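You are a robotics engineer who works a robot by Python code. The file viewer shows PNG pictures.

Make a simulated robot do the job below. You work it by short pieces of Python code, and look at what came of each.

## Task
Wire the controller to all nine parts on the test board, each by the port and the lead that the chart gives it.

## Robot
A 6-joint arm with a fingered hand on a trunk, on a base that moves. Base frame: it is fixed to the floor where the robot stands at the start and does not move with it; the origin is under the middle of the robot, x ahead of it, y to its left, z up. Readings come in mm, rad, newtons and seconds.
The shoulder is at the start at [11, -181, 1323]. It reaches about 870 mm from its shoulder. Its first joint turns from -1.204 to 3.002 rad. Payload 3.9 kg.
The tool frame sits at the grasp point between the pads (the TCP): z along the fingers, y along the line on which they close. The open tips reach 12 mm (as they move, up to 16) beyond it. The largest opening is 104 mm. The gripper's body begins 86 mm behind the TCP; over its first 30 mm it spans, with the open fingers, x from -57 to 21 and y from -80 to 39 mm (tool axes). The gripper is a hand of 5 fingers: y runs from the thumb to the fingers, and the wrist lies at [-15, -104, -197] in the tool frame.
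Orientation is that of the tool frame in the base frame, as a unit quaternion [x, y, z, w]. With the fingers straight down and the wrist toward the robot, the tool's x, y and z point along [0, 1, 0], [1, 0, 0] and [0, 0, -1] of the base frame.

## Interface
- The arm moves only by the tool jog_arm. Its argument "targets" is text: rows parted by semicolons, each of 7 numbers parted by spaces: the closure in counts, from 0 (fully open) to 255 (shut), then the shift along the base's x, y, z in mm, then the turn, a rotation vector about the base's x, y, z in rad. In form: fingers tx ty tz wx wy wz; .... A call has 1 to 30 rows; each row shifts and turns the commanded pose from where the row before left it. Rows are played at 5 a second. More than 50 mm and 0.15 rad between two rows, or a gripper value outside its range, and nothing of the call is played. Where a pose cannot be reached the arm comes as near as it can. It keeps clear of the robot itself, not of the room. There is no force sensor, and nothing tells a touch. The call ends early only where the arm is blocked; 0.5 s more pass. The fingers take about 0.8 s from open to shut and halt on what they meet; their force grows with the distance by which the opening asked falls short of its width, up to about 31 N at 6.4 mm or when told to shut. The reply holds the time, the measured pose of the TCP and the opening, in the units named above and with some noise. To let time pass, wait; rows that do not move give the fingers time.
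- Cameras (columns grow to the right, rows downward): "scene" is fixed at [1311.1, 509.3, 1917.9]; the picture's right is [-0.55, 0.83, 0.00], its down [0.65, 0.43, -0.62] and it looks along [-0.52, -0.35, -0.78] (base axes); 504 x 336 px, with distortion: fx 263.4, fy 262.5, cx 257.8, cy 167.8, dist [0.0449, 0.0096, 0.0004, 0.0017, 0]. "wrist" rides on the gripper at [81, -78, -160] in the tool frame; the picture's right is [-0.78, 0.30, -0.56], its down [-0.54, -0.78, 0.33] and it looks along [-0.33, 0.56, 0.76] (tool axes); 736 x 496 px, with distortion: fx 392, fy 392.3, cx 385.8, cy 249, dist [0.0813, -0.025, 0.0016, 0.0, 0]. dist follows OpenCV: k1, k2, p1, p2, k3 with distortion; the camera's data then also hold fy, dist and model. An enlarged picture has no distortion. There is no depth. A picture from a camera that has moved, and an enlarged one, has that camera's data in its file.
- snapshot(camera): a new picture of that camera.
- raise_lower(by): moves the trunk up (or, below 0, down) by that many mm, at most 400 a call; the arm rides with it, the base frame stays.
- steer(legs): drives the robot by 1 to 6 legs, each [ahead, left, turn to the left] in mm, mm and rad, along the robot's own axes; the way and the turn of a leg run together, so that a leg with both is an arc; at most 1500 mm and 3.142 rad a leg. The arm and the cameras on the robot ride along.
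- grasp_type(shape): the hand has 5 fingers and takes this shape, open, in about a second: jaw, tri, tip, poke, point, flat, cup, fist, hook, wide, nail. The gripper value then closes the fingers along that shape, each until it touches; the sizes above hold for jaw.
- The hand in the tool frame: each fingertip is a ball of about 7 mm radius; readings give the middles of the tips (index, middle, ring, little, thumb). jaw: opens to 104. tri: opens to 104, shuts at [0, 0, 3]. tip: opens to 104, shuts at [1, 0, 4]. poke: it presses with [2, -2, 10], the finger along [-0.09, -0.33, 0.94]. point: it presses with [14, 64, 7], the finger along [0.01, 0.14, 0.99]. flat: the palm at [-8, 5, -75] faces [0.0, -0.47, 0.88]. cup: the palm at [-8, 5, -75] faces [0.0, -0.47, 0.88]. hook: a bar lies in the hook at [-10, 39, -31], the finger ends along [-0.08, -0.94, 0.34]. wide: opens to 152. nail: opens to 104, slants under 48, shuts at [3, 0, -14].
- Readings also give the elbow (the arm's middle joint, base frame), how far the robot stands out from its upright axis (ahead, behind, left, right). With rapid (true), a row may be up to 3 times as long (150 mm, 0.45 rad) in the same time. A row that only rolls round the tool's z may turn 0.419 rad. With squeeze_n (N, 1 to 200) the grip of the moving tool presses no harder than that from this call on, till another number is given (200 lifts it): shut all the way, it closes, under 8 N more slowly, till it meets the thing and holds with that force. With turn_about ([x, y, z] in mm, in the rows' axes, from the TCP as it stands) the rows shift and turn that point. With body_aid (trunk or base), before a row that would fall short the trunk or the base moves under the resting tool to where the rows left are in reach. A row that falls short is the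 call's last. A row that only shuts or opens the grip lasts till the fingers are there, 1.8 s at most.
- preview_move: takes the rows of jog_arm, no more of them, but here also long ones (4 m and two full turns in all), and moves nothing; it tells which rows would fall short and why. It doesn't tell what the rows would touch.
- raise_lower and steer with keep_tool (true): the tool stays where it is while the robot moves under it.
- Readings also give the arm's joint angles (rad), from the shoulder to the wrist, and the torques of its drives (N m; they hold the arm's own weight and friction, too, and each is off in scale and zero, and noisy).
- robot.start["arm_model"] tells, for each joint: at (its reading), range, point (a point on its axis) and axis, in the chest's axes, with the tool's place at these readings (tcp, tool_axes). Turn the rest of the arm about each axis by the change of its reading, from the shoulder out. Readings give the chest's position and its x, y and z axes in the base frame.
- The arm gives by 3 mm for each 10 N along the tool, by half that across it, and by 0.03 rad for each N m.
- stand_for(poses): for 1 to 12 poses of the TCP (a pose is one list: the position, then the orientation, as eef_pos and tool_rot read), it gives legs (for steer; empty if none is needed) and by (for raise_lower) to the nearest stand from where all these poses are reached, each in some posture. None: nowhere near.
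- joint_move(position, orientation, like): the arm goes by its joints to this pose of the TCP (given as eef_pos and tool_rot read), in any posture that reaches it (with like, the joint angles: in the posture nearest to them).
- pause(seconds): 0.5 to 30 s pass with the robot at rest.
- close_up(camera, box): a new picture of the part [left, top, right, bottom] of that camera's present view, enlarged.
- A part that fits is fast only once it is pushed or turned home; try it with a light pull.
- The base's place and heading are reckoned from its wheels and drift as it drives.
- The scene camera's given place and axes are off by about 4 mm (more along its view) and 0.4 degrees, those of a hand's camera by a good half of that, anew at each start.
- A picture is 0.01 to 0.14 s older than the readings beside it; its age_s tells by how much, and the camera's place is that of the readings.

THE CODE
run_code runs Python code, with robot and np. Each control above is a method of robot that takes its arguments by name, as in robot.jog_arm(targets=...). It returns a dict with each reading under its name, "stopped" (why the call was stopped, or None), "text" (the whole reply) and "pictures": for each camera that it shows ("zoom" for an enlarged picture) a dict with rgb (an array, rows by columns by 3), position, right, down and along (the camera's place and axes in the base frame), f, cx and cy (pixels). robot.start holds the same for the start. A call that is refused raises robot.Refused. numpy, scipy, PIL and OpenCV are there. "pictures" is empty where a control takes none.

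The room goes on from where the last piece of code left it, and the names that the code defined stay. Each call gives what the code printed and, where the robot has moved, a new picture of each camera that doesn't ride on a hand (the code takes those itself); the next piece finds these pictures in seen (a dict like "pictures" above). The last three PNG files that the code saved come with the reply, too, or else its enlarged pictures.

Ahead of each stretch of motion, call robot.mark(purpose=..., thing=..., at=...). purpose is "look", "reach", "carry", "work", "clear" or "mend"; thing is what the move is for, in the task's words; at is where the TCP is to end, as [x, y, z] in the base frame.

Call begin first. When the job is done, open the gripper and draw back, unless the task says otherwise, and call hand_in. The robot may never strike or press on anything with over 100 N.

Request:
begin()

```text
The code runs in /workdir/runs/start0.
time_s: 0.0
eef_pos: [426.7, -277.3, 1003.1]
tool_rot: [0.707, 0.708, 0.001, 0.0]
finger_gap: 103.3
shape: jaw
fingertips: [[5.6, 57.9, 2.8], [-10.6, 59.6, 4.1], [-27.4, 59.6, -0.6], [-43.4, 57.5, -18.4], [0.9, -58.7, 1.7]]
joint angles: [-0.857, 2.211, 0.0, 2.21, 0.094, -0.602, 2.133]
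joint torques: [11.15, 6.93, -1.12, 1.27, -0.93, -0.39, 0.08]
elbow: [177.8, -445.8, 1426.5]
trunk travel left (down, up): [-425.0, 32.0]
robot x, y, heading: [-1.9, -0.4, 0.002]
stands out: [503.0, 284.0, 284.0, 532.0]
chest position: [-28.2, -4.8, 1321.9]
chest axes: [[1.0, 0.0, -0.0041], [0.0, 1.0, 0.0033], [0.0041, -0.0033, 1.0]]
at 0 s; pictures: scene
```

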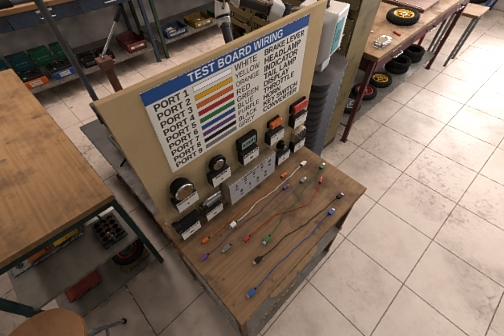

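```python
print(robot.start.keys())
for k,v in robot.start.items():
    if k not in('pictures',): print(k, v)
import cv2
from PIL import Image
def save(p,name):
    Image.fromarray(p['rgb']).save(name)
r=robot.close_up(camera='scene',box=[130,0,330,180]); print(r['pictures'].keys()); save(r['pictures']['zoom'],'a.png')
print({k:v for k,v in r['pictures']['zoom'].items() if k!='rgb'}, r['pictures']['zoom']['rgb'].shape)
r=robot.close_up(camera='scene',box=[160,90,330,250]); save(r['pictures']['zoom'],'b.png')
r=robot.close_up(camera='scene',box=[180,140,370,310]); save(r['pictures']['zoom'],'c.png')
```

```text
dict_keys(['stopped', 'text', 'time_s', 'eef_pos', 'tool_rot', 'finger_gap', 'shape', 'fingertips', 'joint angles', 'joint torques', 'elbow', 'trunk travel left (down, up)', 'robot x, y, heading', 'stands out', 'chest position', 'chest axes', 'pictures', 'arm_model'])
stopped None
text time_s: 0.0
eef_pos: [426.7, -277.3, 1003.1]
tool_rot: [0.707, 0.708, 0.001, 0.0]
finger_gap: 103.3
shape: jaw
fingertips: [[5.6, 57.9, 2.8], [-10.6, 59.6, 4.1], [-27.4, 59.6, -0.6], [-43.4, 57.5, -18.4], [0.9, -58.7, 1.7]]
joint angles: [-0.857, 2.211, 0.0, 2.21, 0.094, -0.602, 2.133]
joint torques: [11.15, 6.93, -1.12, 1.27, -0.93, -0.39, 0.08]
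elbow: [177.8, -445.8, 1426.5]
trunk travel left (down, up): [-425.0, 32.0]
robot x, y, heading: [-1.9, -0.4, 0.002]
stands out: [503.0, 284.0, 284.0, 532.0]
chest position: [-28.2, -4.8, 1321.9]
chest axes: [[1.0, 0.0, -0.0041], [0.0, 1.0, 0.0033], [0.0041, -0.0033, 1.0]]
time_s 0.0
eef_pos [426.7, -277.3, 1003.1]
tool_rot [0.707, 0.708, 0.001, 0.0]
finger_gap 103.3
shape jaw
fingertips [[5.6, 57.9, 2.8], [-10.6, 59.6, 4.1], [-27.4, 59.6, -0.6], [-43.4, 57.5, -18.4], [0.9, -58.7, 1.7]]
joint angles [-0.857, 2.211, 0.0, 2.21, 0.094, -0.602, 2.133]
joint torques [11.15, 6.93, -1.12, 1.27, -0.93, -0.39, 0.08]
elbow [177.8, -445.8, 1426.5]
trunk travel left (down, up) [-425.0, 32.0]
robot x, y, heading [-1.9, -0.4, 0.002]
stands out [503.0, 284.0, 284.0, 532.0]
chest position [-28.2, -4.8, 1321.9]
chest axes [[1.0, 0.0, -0.0041], [0.0, 1.0, 0.0033], [0.0041, -0.0033, 1.0]]
arm_model {'at': [-0.85626, 2.21081, 0.0, 2.20906, 0.09425, -0.60266, 2.13244], 'range': [[-1.15192, 2.96706], [-0.40143, 2.56563], [0.0, 0.0], [0.03491, 2.51327], [-2.86234, 2.86234], [-2.00713, 2.00713], [-3.00197, 3.00197]], 'point': [[39.1, -107.2, 1.4], [39.1, -176.9, 1.7], [83.9, -256.4, 40.8], [207.9, -441.9, 109.6], [255.4, -415.1, 24.1], [350.2, -284.2, -117.9], [383.5, -284.4, -161.6]], 'axis': [[0.0, -1.0, 0.0033], [-0.6558, 0.0025, 0.7549], [0.0, 0.0, 0.0], [0.6055, 0.599, 0.524], [0.2581, 0.4751, -0.8413], [0.6737, 0.5356, 0.5091], [0.6051, -0.0043, -0.7961]], 'slides': [False, False, False, False, False, False, False], 'tcp': [455.5, -270.2, -314.8], 'tool_axes': [[-0.0002, 1.0, -0.0056], [1.0, 0.0002, 0.0041], [0.0041, -0.0056, -1.0]]}
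dict_keys(['zoom'])
{'position': array([1311.1,  509.3, 1917.9]), 'right': array([-0.5546,  0.8321,  0.    ]), 'down': array([ 0.651 ,  0.434 , -0.6228]), 'along': array([-0.5182, -0.3454, -0.7824]), 'f': 492.3, 'cx': 303.2, 'cy': 308.8, 'age_s': 0.036} (332, 504, 3)
at 0 s; pictures: a.png, b.png, c.png
```

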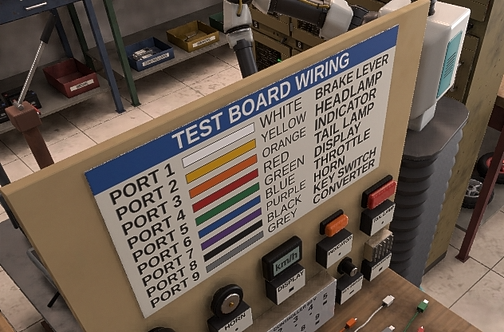

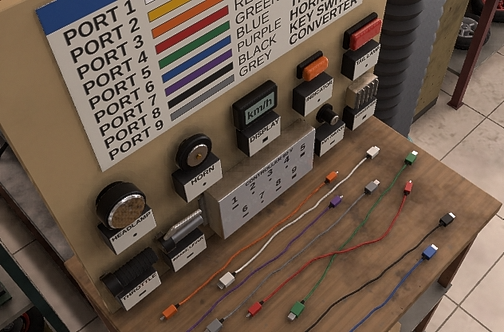

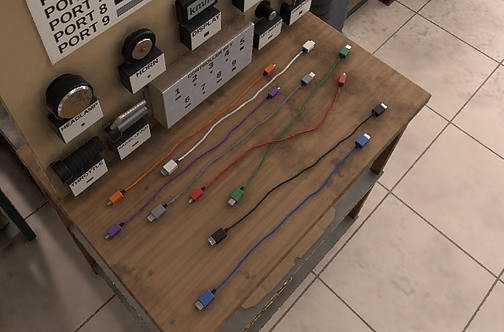

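```python
def zoom(cam,box,name,scale=2):
    r=robot.close_up(camera=cam,box=box); p=r['pictures']['zoom']
    im=Image.fromarray(p['rgb']); im=im.resize((int(im.width*scale),int(im.height*scale)),Image.LANCZOS); im.save(name); return p
zoom('scene',[0,0,504,336],'a.png',2.5)
zoom('scene',[220,230,340,336],'b.png')
zoom('scene',[160,150,280,240],'c.png')
```

```text
at 0 s; pictures: a.png, b.png, c.png
```

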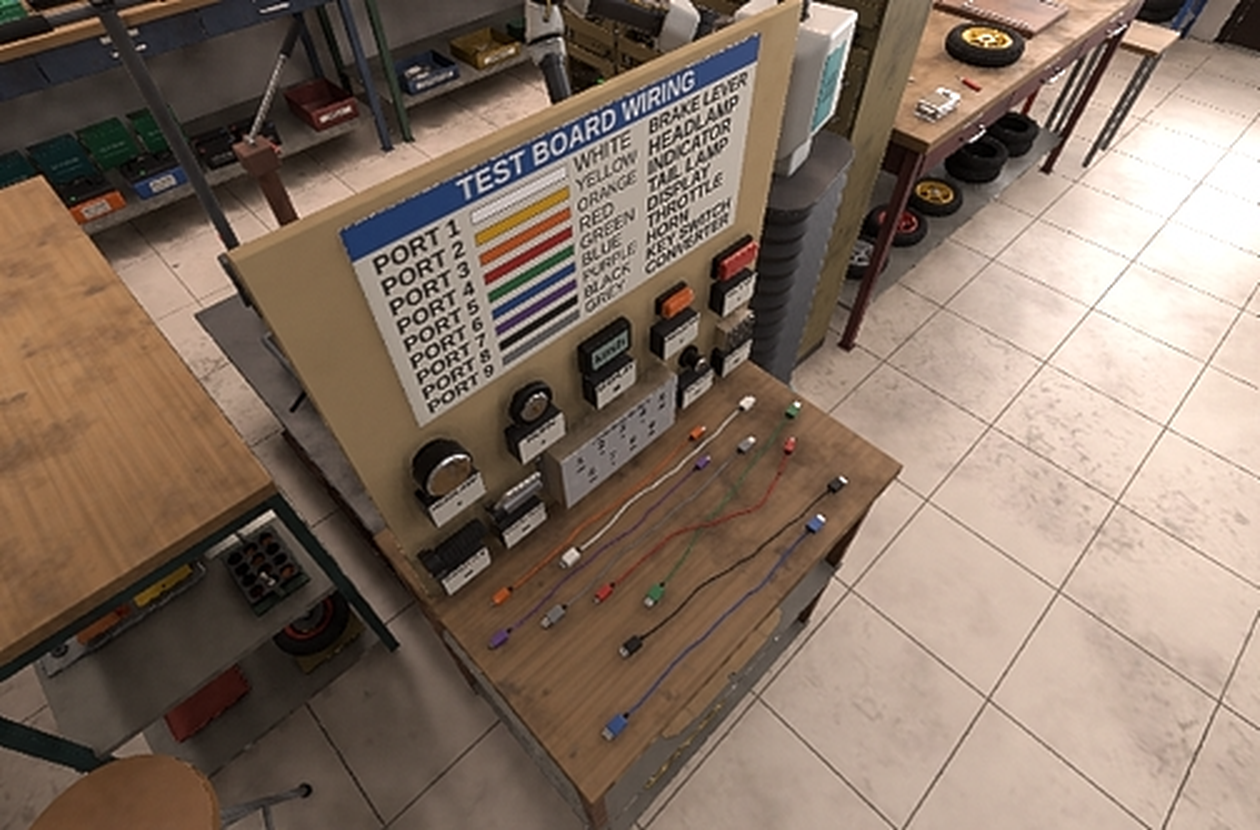

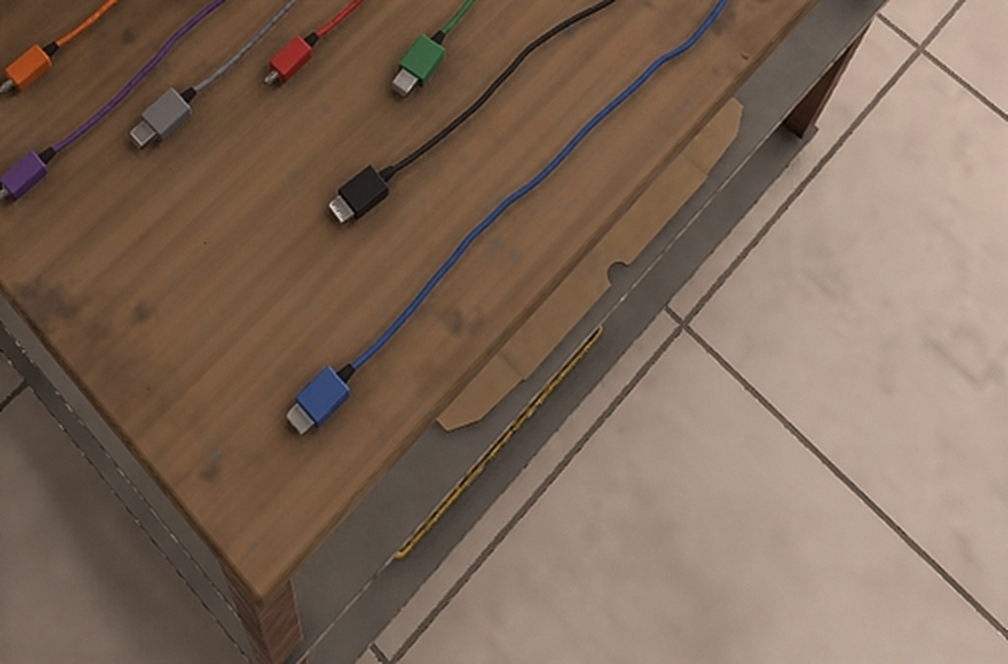

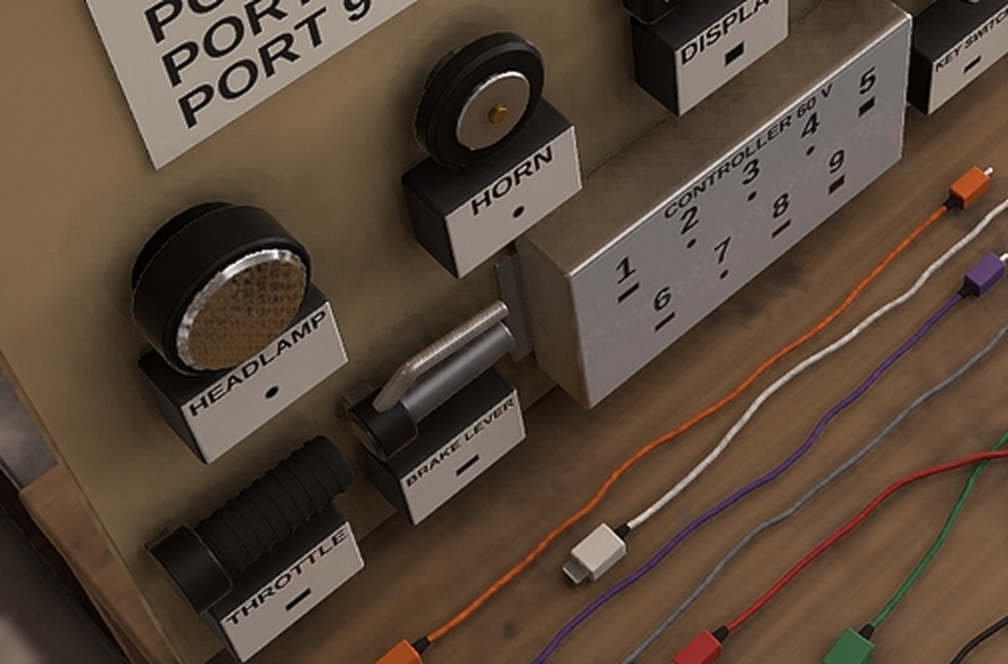

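```python
zoom('scene',[245,270,305,325],'a.png')
zoom('scene',[270,130,370,230],'b.png')
zoom('scene',[0,190,170,336],'c.png')
```

```text
at 0 s; pictures: a.png, b.png, c.png
```

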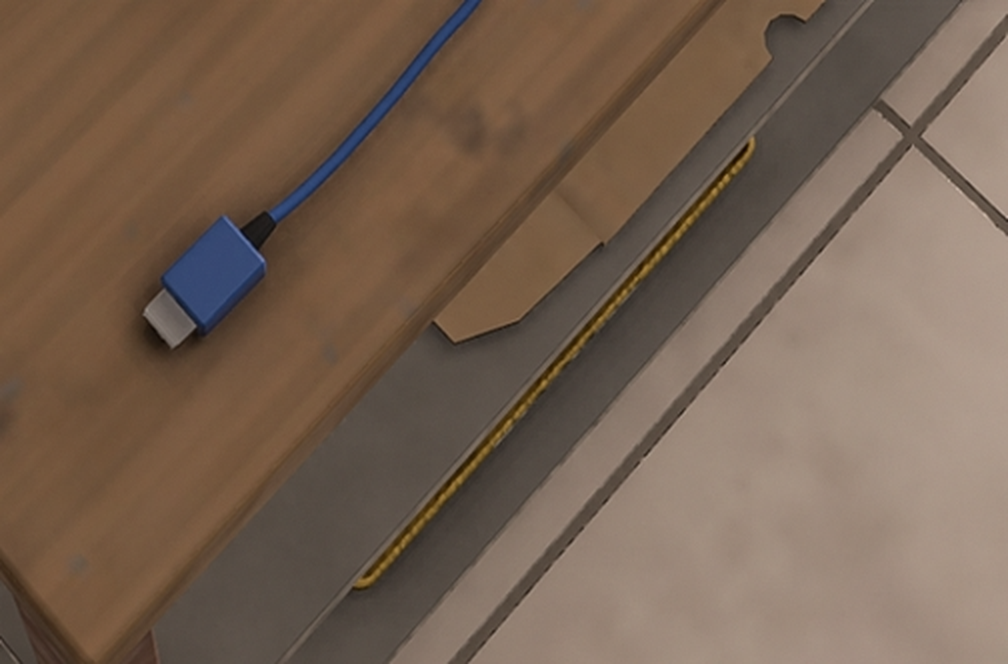

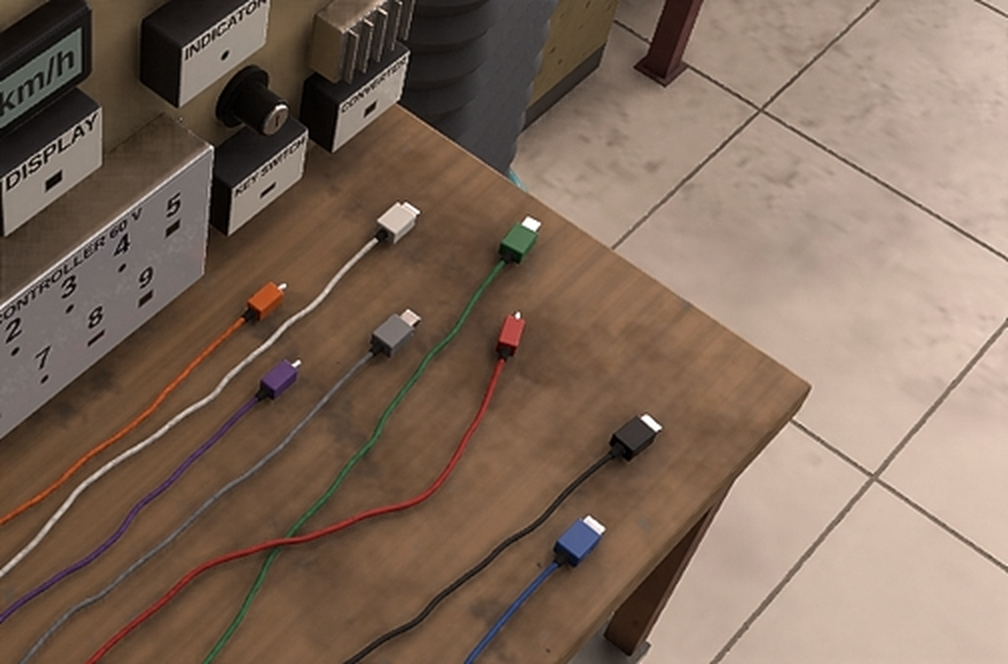

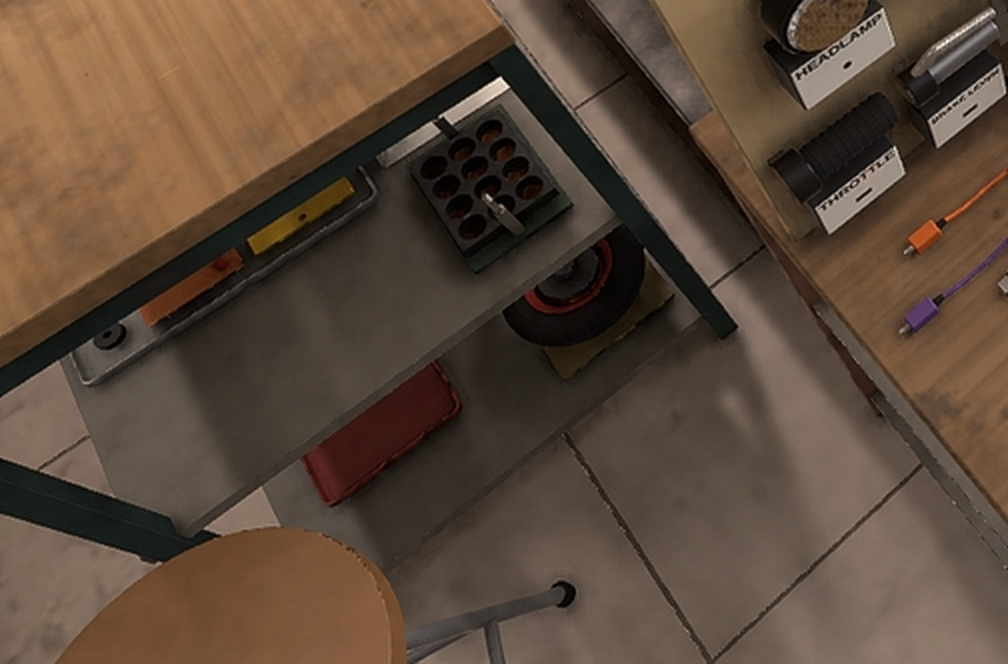

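```python
r=robot.snapshot(camera='wrist'); p=r['pictures']['wrist']; save(p,'a.png'); print({k:v for k,v in p.items() if k!='rgb'})
zoom('scene',[330,0,504,116],'b.png')
zoom('scene',[60,0,260,134],'c.png')
```

```text
{'position': array([ 349.4, -197.3, 1160.9]), 'right': array([ 0.2961, -0.7767,  0.556 ]), 'down': array([-0.778 , -0.5338, -0.3312]), 'along': array([ 0.554 , -0.3345, -0.7623]), 'f': 392.0, 'cx': 385.8, 'cy': 249.0, 'fy': 392.3, 'dist': array([ 0.0813, -0.025 ,  0.0016,  0.    ,  0.    ]), 'model': 'radial', 'age_s': 0.039}
at 0 s; pictures: a.png, b.png, c.png
```

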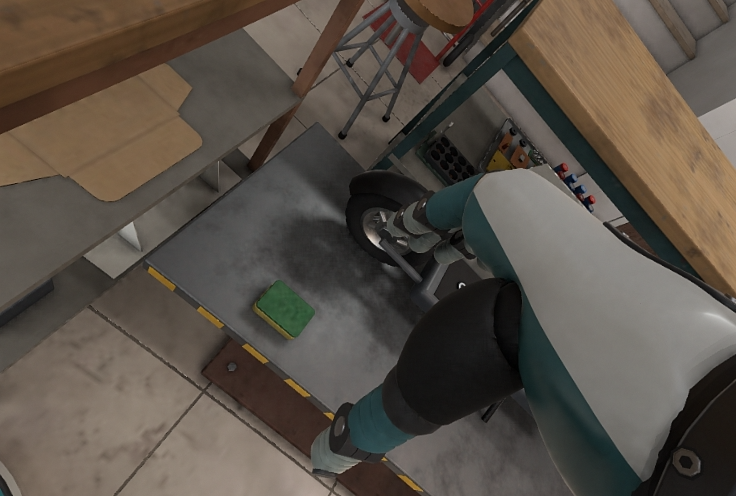

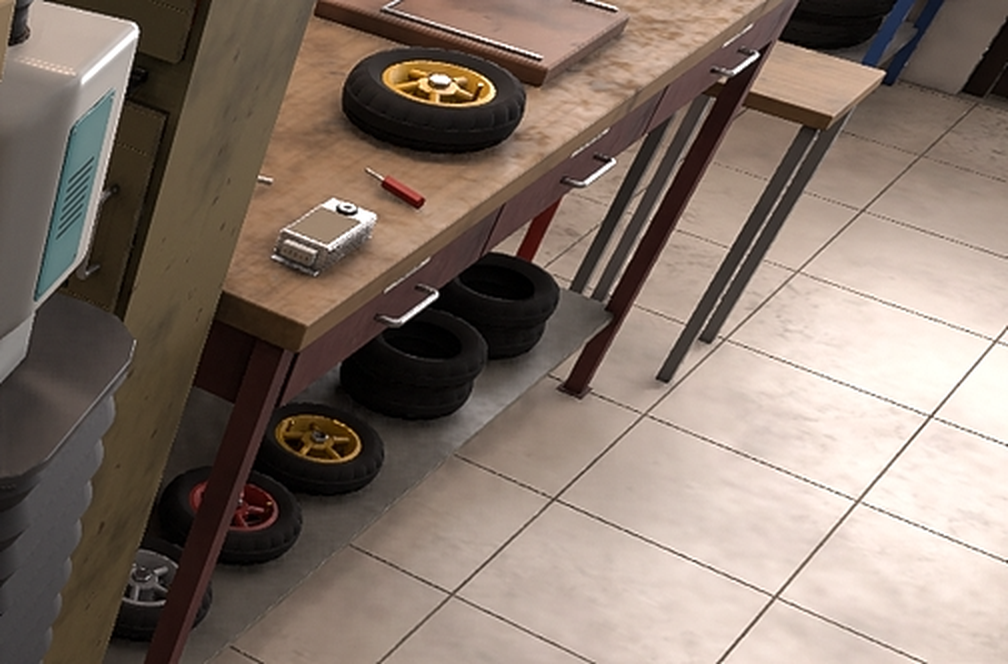

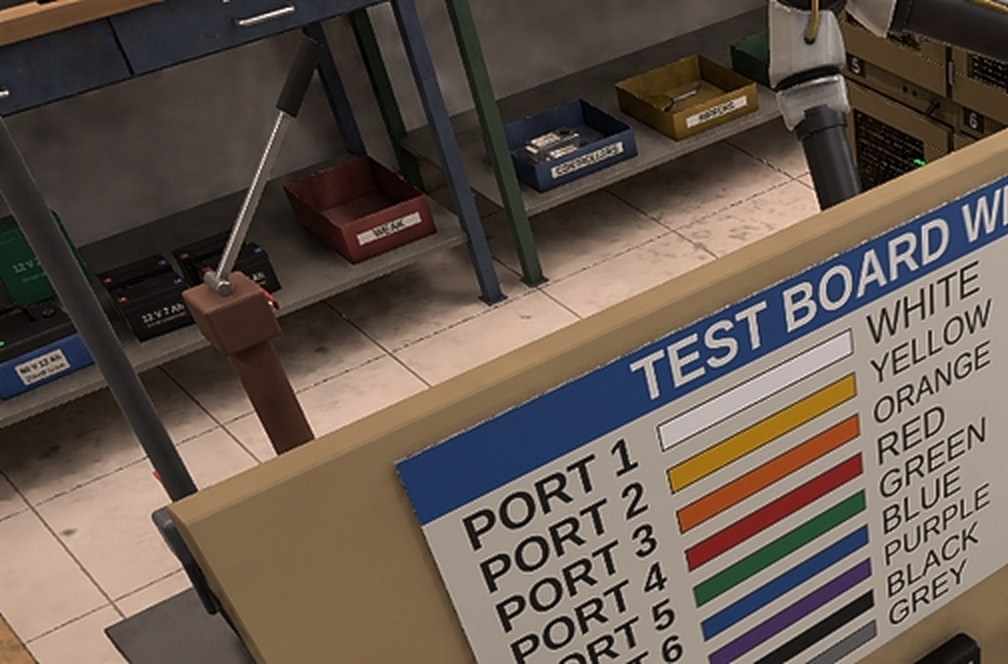

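```python
from scipy.spatial.transform import Rotation as R
def camR(p): 
    M=np.array([p['right'],p['down'],p['along']],float)
    U,_,Vt=np.linalg.svd(M); return U@Vt
def Kof(p): return np.array([[p['f'],0,p['cx']],[0,p.get('fy',p['f']),p['cy']],[0,0,1.]])
def ray(p,u,v):
    if p.get('dist') is not None:
        x,y=cv2.undistortPoints(np.array([[[u,v]]],float),Kof(p),np.array(p['dist'],float))[0,0]
    else: x,y=(u-p['cx'])/p['f'],(v-p['cy'])/p.get('fy',p['f'])
    d=camR(p).T@np.array([x,y,1.]); return np.array(p['position'],float),d/np.linalg.norm(d)
def proj(p,X):
    X=np.atleast_2d(np.array(X,float)); c=(X-np.array(p['position']))@camR(p).T
    d=np.array(p['dist'],float) if p.get('dist') is not None else np.zeros(5)
    return cv2.projectPoints(c,np.zeros(3),np.zeros(3),Kof(p),d)[0][:,0]
def onz(p,u,v,z):
    o,d=ray(p,u,v); return o+d*(z-o[2])/d[2]
def onplane(p,u,v,P,n):
    o,d=ray(p,u,v); return o+d*np.dot(np.array(P)-o,n)/np.dot(d,n)
np.set_printoptions(precision=1,suppress=True,linewidth=160)
pz=zoom('scene',[170,130,380,336],'a.png',3)
print({k:v for k,v in pz.items() if k!='rgb'},pz['rgb'].shape)
S=robot.start['pictures']['scene']
for n,(u,v) in dict(legfootR=(321.5,248),).items(): print(n,onz(S,u,v,0))
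for z in (700,750,800,850,900):
    print(z,[onz(S,u,v,z) for u,v in [(361,187),(236,321),(300,144),(150,213)]])
```

```text
{'position': array([1311.1,  509.3, 1917.9]), 'right': array([-0.6,  0.8,  0. ]), 'down': array([ 0.7,  0.4, -0.6]), 'along': array([-0.5, -0.3, -0.8]), 'f': 430.0, 'cx': 224.9, 'cy': 61.7, 'age_s': 0.036} (332, 504, 3)
legfootR [414.8 480.7   0. ]
700 [array([301. , 522.6, 700. ]), array([1205.3,  333.6,  700. ]), array([194.3,  87.1, 700. ]), array([1062.2, -325.9,  700. ])]
750 [array([342.4, 522.1, 750. ]), array([1209.7,  340.8,  750. ]), array([240.1, 104.4, 750. ]), array([1072.4, -291.6,  750. ])]
800 [array([383.9, 521.5, 800. ]), array([1214.,  348.,  800.]), array([286. , 121.8, 800. ]), array([1082.6, -257.3,  800. ])]
850 [array([425.4, 521. , 850. ]), array([1218.4,  355.2,  850. ]), array([331.8, 139.1, 850. ]), array([1092.9, -223. ,  850. ])]
900 [array([466.8, 520.4, 900. ]), array([1222.7,  362.4,  900. ]), array([377.7, 156.4, 900. ]), array([1103.1, -188.7,  900. ])]
at 0 s; pictures: a.png
```

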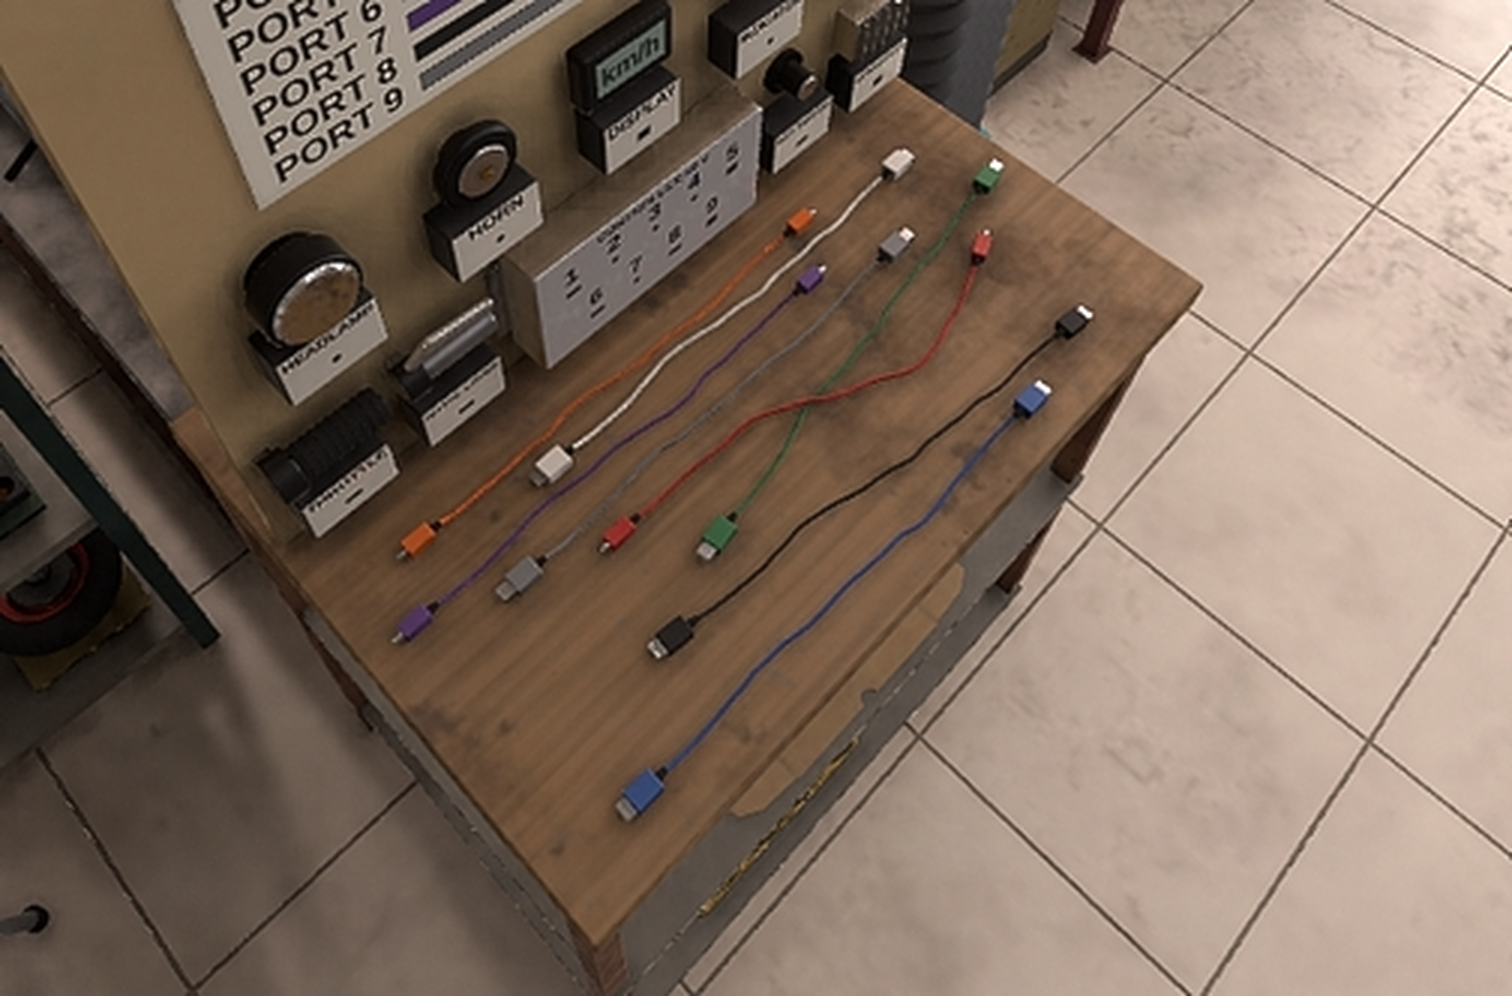

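```python
def uv(U,V,s): return (U+.5)/s-.5,(V+.5)/s-.5
print('foot',onz(pz,*uv(1008,597,3),0),onz(pz,*uv(1020,590,3),0),'foot2',onz(pz,*uv(368,730,3),0))
for z in (750,800,850,900,950):
    P=[onz(pz,*uv(U,V,3),z) for U,V in [(1202,288),(594,946),(172,425),(900,76)]]
    print(z,P,np.linalg.norm(P[0]-P[1]),np.linalg.norm(P[2]-P[1]))
zoom('scene',[300,170,380,260],'a.png')
zoom('scene',[140,190,250,336],'b.png')
```

```text
foot [423.8 523.3   0. ] [403.7 533.9   0. ] foot2 [1106.6 -153.1    0. ]
750 [array([337.7, 549.1, 750. ]), array([1209.9,  364.5,  750. ]), array([1075.5, -258.2,  750. ]), array([237.7, 128.5, 750. ])] 891.4882949112558 637.0223944220145
800 [array([379.4, 547.4, 800. ]), array([1214.2,  370.7,  800. ]), array([1085.6, -225.3,  800. ]), array([283.7, 144.8, 800. ])] 853.3220009258436 609.7502651976797
850 [array([421.1, 545.7, 850. ]), array([1218.6,  376.9,  850. ]), array([1095.7, -192.5,  850. ]), array([329.6, 161.1, 850. ])] 815.1557069404314 582.4781359733448
900 [array([462.7, 544. , 900. ]), array([1222.9,  383.1,  900. ]), array([1105.8, -159.6,  900. ]), array([375.6, 177.4, 900. ])] 776.9894129550195 555.2060067490099
950 [array([504.4, 542.3, 950. ]), array([1227.2,  389.3,  950. ]), array([1115.9, -126.7,  950. ]), array([421.5, 193.7, 950. ])] 738.8231189696073 527.9338775246749
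at 0 s; pictures: a.png, b.png
```

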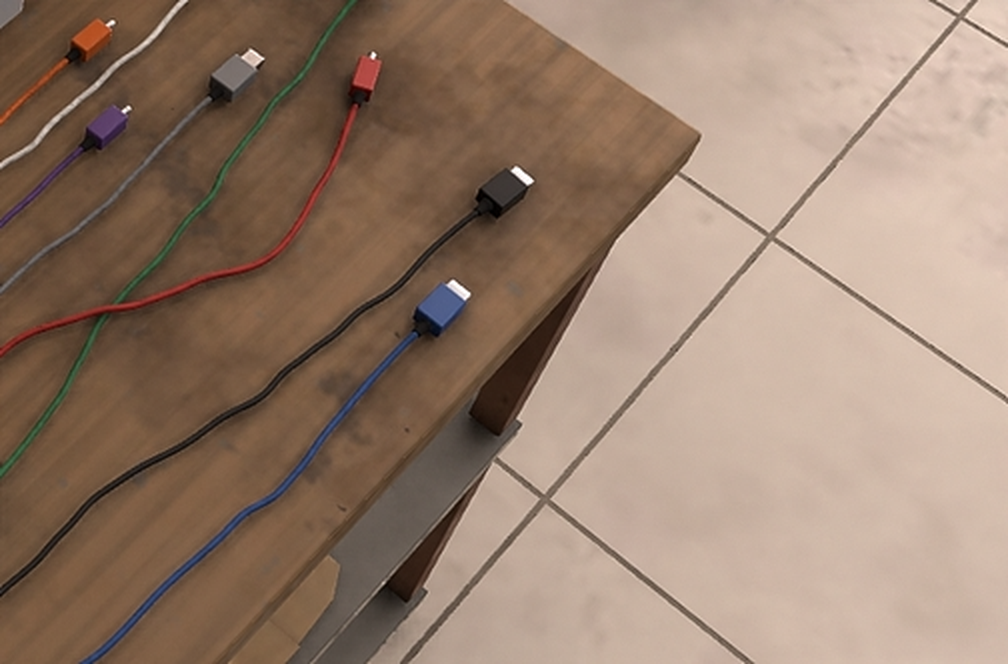

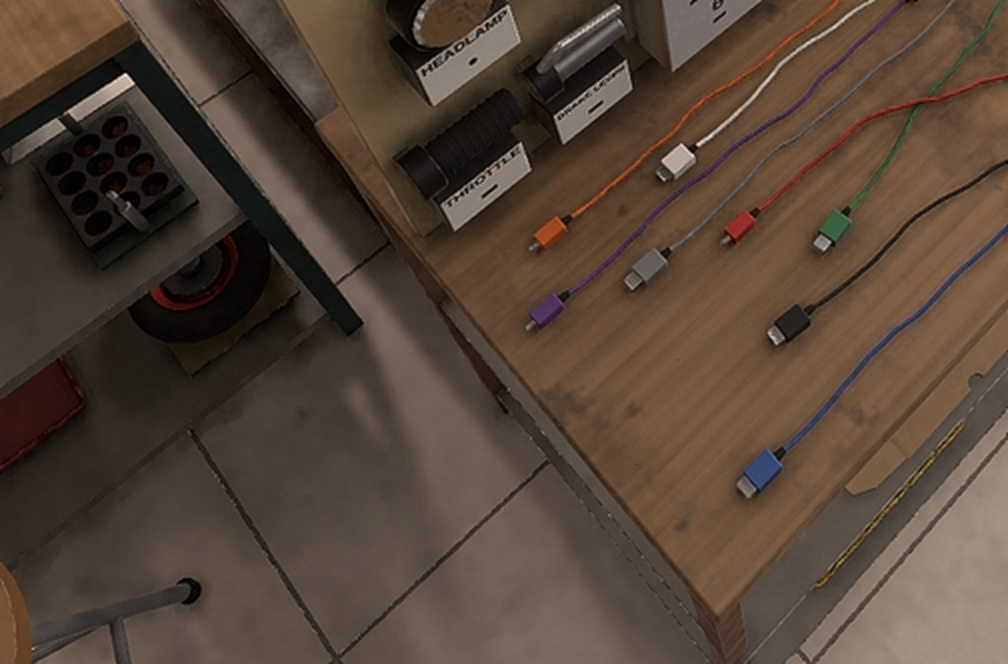

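```python
pa=zoom('scene',[280,0,420,170],'a.png',3)
pb=zoom('wrist',[0,0,330,222],'b.png',1.5)
pc=zoom('scene',[190,0,350,107],'c.png',2)
```

```text
at 0 s; pictures: a.png, b.png, c.png
```

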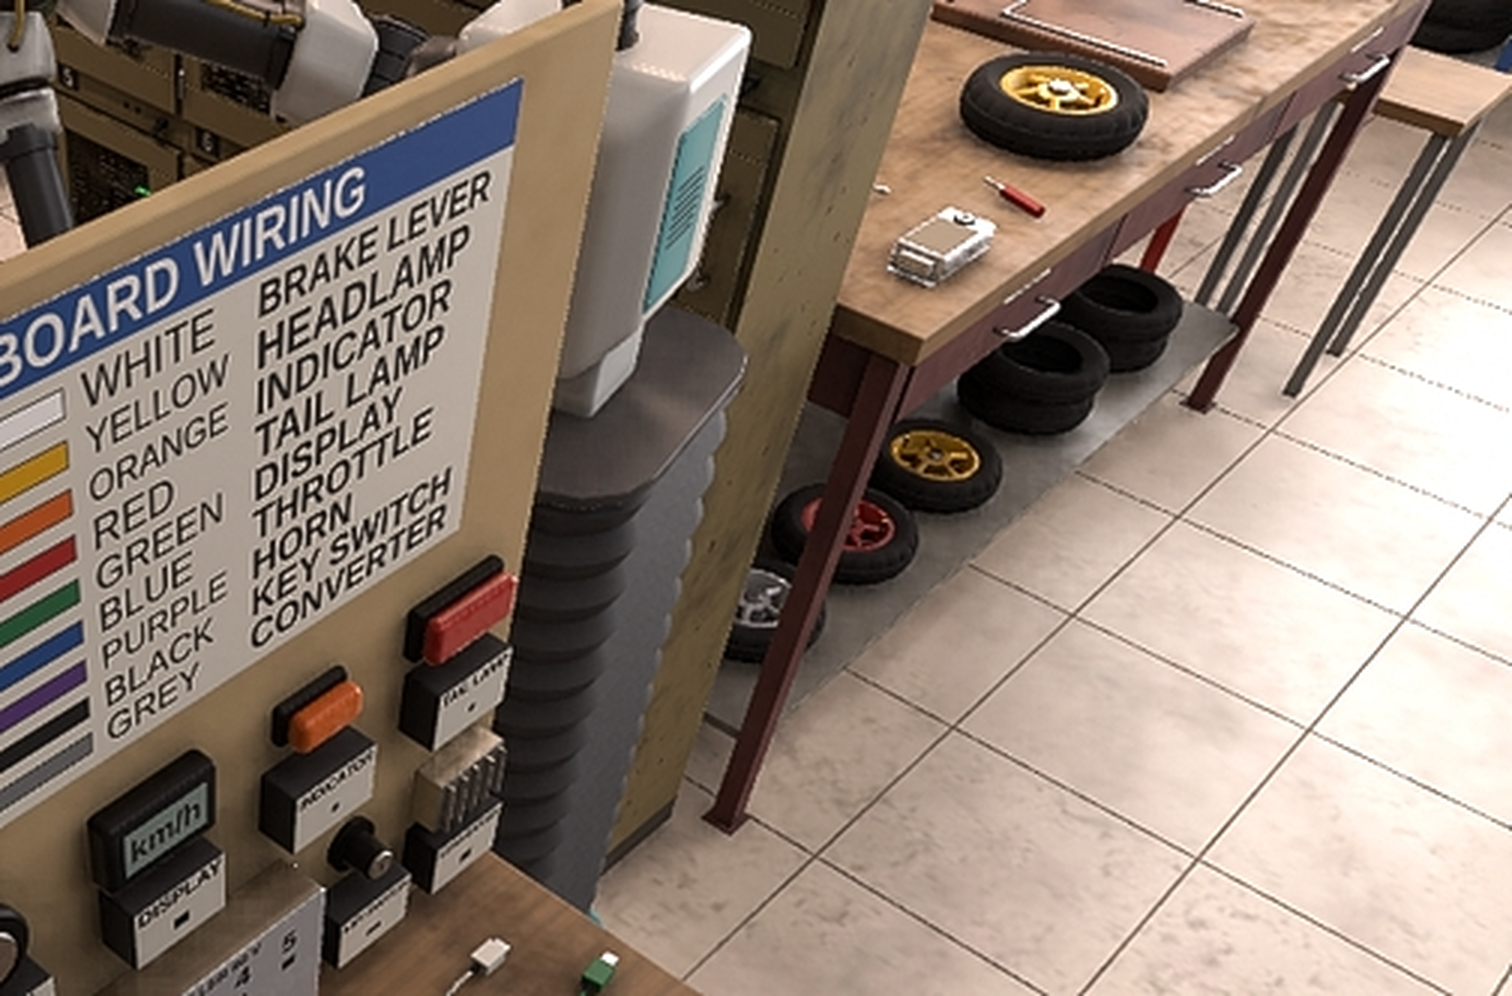

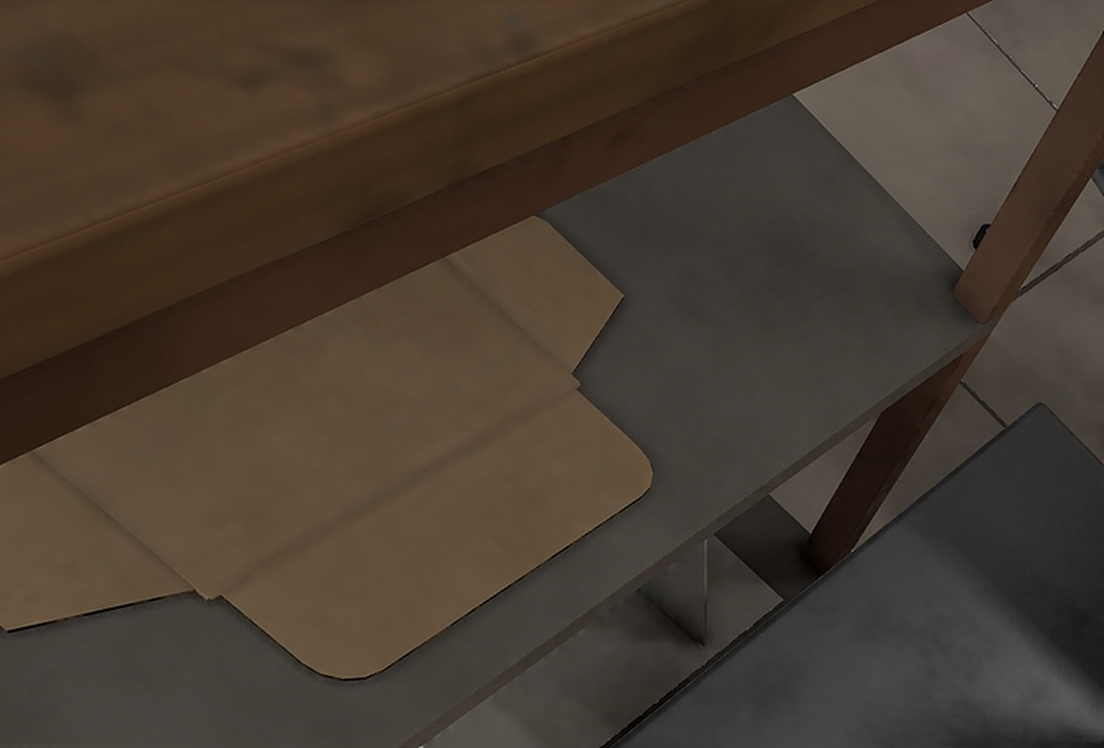

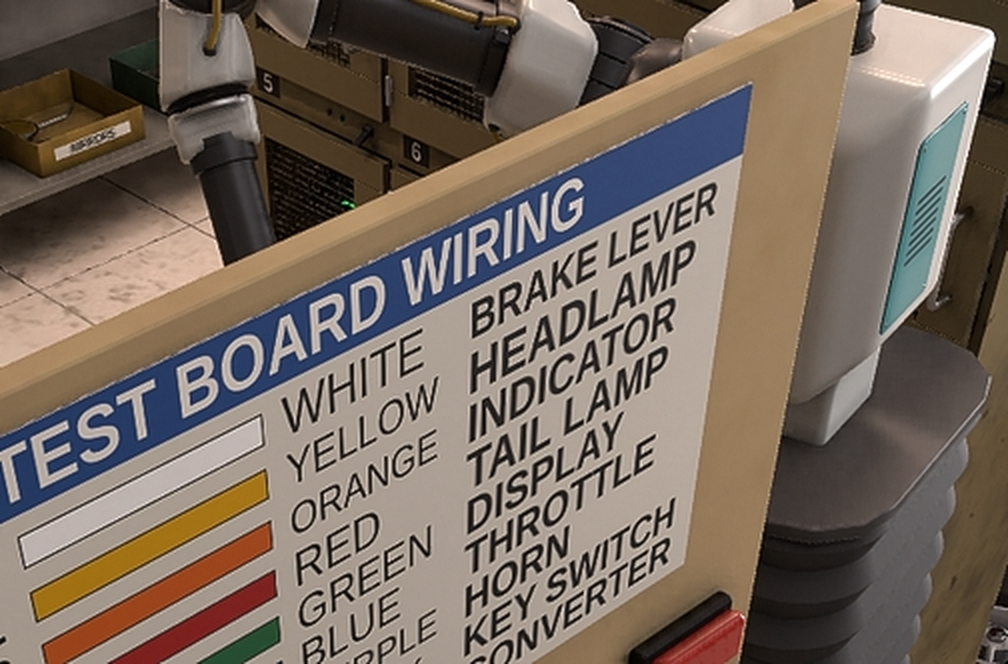

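```python
print('cab back corner',onz(pa,*uv(668,820,3),0),'side pt',onz(pa,*uv(606,870,3),0),'red leg',onz(pa,*uv(731,832,3),0))
print('tile',onz(pa,*uv(820,858,3),0),onz(pa,*uv(1195,862,3),0),onz(pa,*uv(950,731,3),0),onz(pa,*uv(1075,612,3),0))
# cabinet front vertical edge: azimuth from camera
for U,V in [(735,320),(820,20),(925,10),(700,725)]:
    o,d=ray(pa,*uv(U,V,3)); print((U,V),[ (o+d*(z-o[2])/d[2]) for z in (0,500,1000,1300)])
W0=robot.snapshot(camera='wrist')['pictures']['wrist']
for z in (820,850,880):
    print(z,onz(pb,*uv(0,262,1.5),z),onz(pb,*uv(680,5,1.5),z))
print('foot',onz(pb,*uv(825,572,1.5),0))
# board top corners
for U,V,p_,s in [(855,0,pc,2),(590,5,pa,3)]:
    o,d=ray(p_,*uv(U,V,s)); print([ (o+d*(z-o[2])/d[2]) for z in (1300,1400,1500,1600)])
o,d=ray(S,92,103);print([ (o+d*(z-o[2])/d[2]) for z in (1300,1400,1500,1600)])
print(onz(pz,*uv(278,540,3),850))
```

```text
cab back corner [-678.6  102.2    0. ] side pt [-513.7   63.5    0. ] red leg [-711.5  202.6    0. ]
tile [-737.1  349.6    0. ] [-1075.4   873.4     0. ] [-1166.8   433.1     0. ] [-1634.8   528.4    -0. ]
(735, 320) [array([-2298. ,  -434.7,     0. ]), array([-1357.1,  -188.6,   500. ]), array([-416.2,   57.5, 1000. ]), array([ 148.3,  205.2, 1300. ])]
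(820, 20) [array([-4120.1,  -899.1,     0. ]), array([-2704.2,  -531.9,   500. ]), array([-1288.3,  -164.8,  1000. ]), array([-438.7,   55.5, 1300. ])]
(925, 10) [array([-4375.4,  -656.1,     0. ]), array([-2892.9,  -352.2,   500. ]), array([-1410.4,   -48.4,  1000. ]), array([-520.9,  133.9, 1300. ])]
(700, 725) [array([-932.6,   53.3,    0. ]), array([-347.7,  172.1,  500. ]), array([ 237.3,  291. , 1000. ]), array([ 588.2,  362.4, 1300. ])]
820 [530.2 -11.7 820. ] [732.8 -55.1 820. ]
850 [514.3 -28.  850. ] [699.1 -67.6 850. ]
880 [498.4 -44.3 880. ] [665.3 -80.1 880. ]
foot [1151.5 -159.6    0. ]
[array([-375.5, -130.4, 1300. ]), array([-102.6,  -26.9, 1400. ]), array([ 170.4,   76.6, 1500. ]), array([ 443.3,  180.2, 1600. ])]
[array([-347.1, -149.9, 1300. ]), array([ -78.7,  -43.2, 1400. ]), array([ 189.7,   63.5, 1500. ]), array([ 458. ,  170.2, 1600. ])]
[array([ 985.2, -434.9, 1300. ]), array([1037.9, -282.1, 1400. ]), array([1090.7, -129.3, 1500. ]), array([1143.4,   23.5, 1600. ])]
[1122.2  -31.7  850. ]
at 0 s; pictures: none, as the robot has not moved
```

```python
import time
p1=zoom('scene',[190,222,274,278],'a.png',3)
p2=zoom('scene',[270,150,354,206],'b.png',3)
p3=zoom('scene',[205,148,289,204],'c.png',3)
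print(p1['f'],p2['f'])
```

```text
1574.4 1556.6
at 0 s; pictures: a.png, b.png, c.png
```

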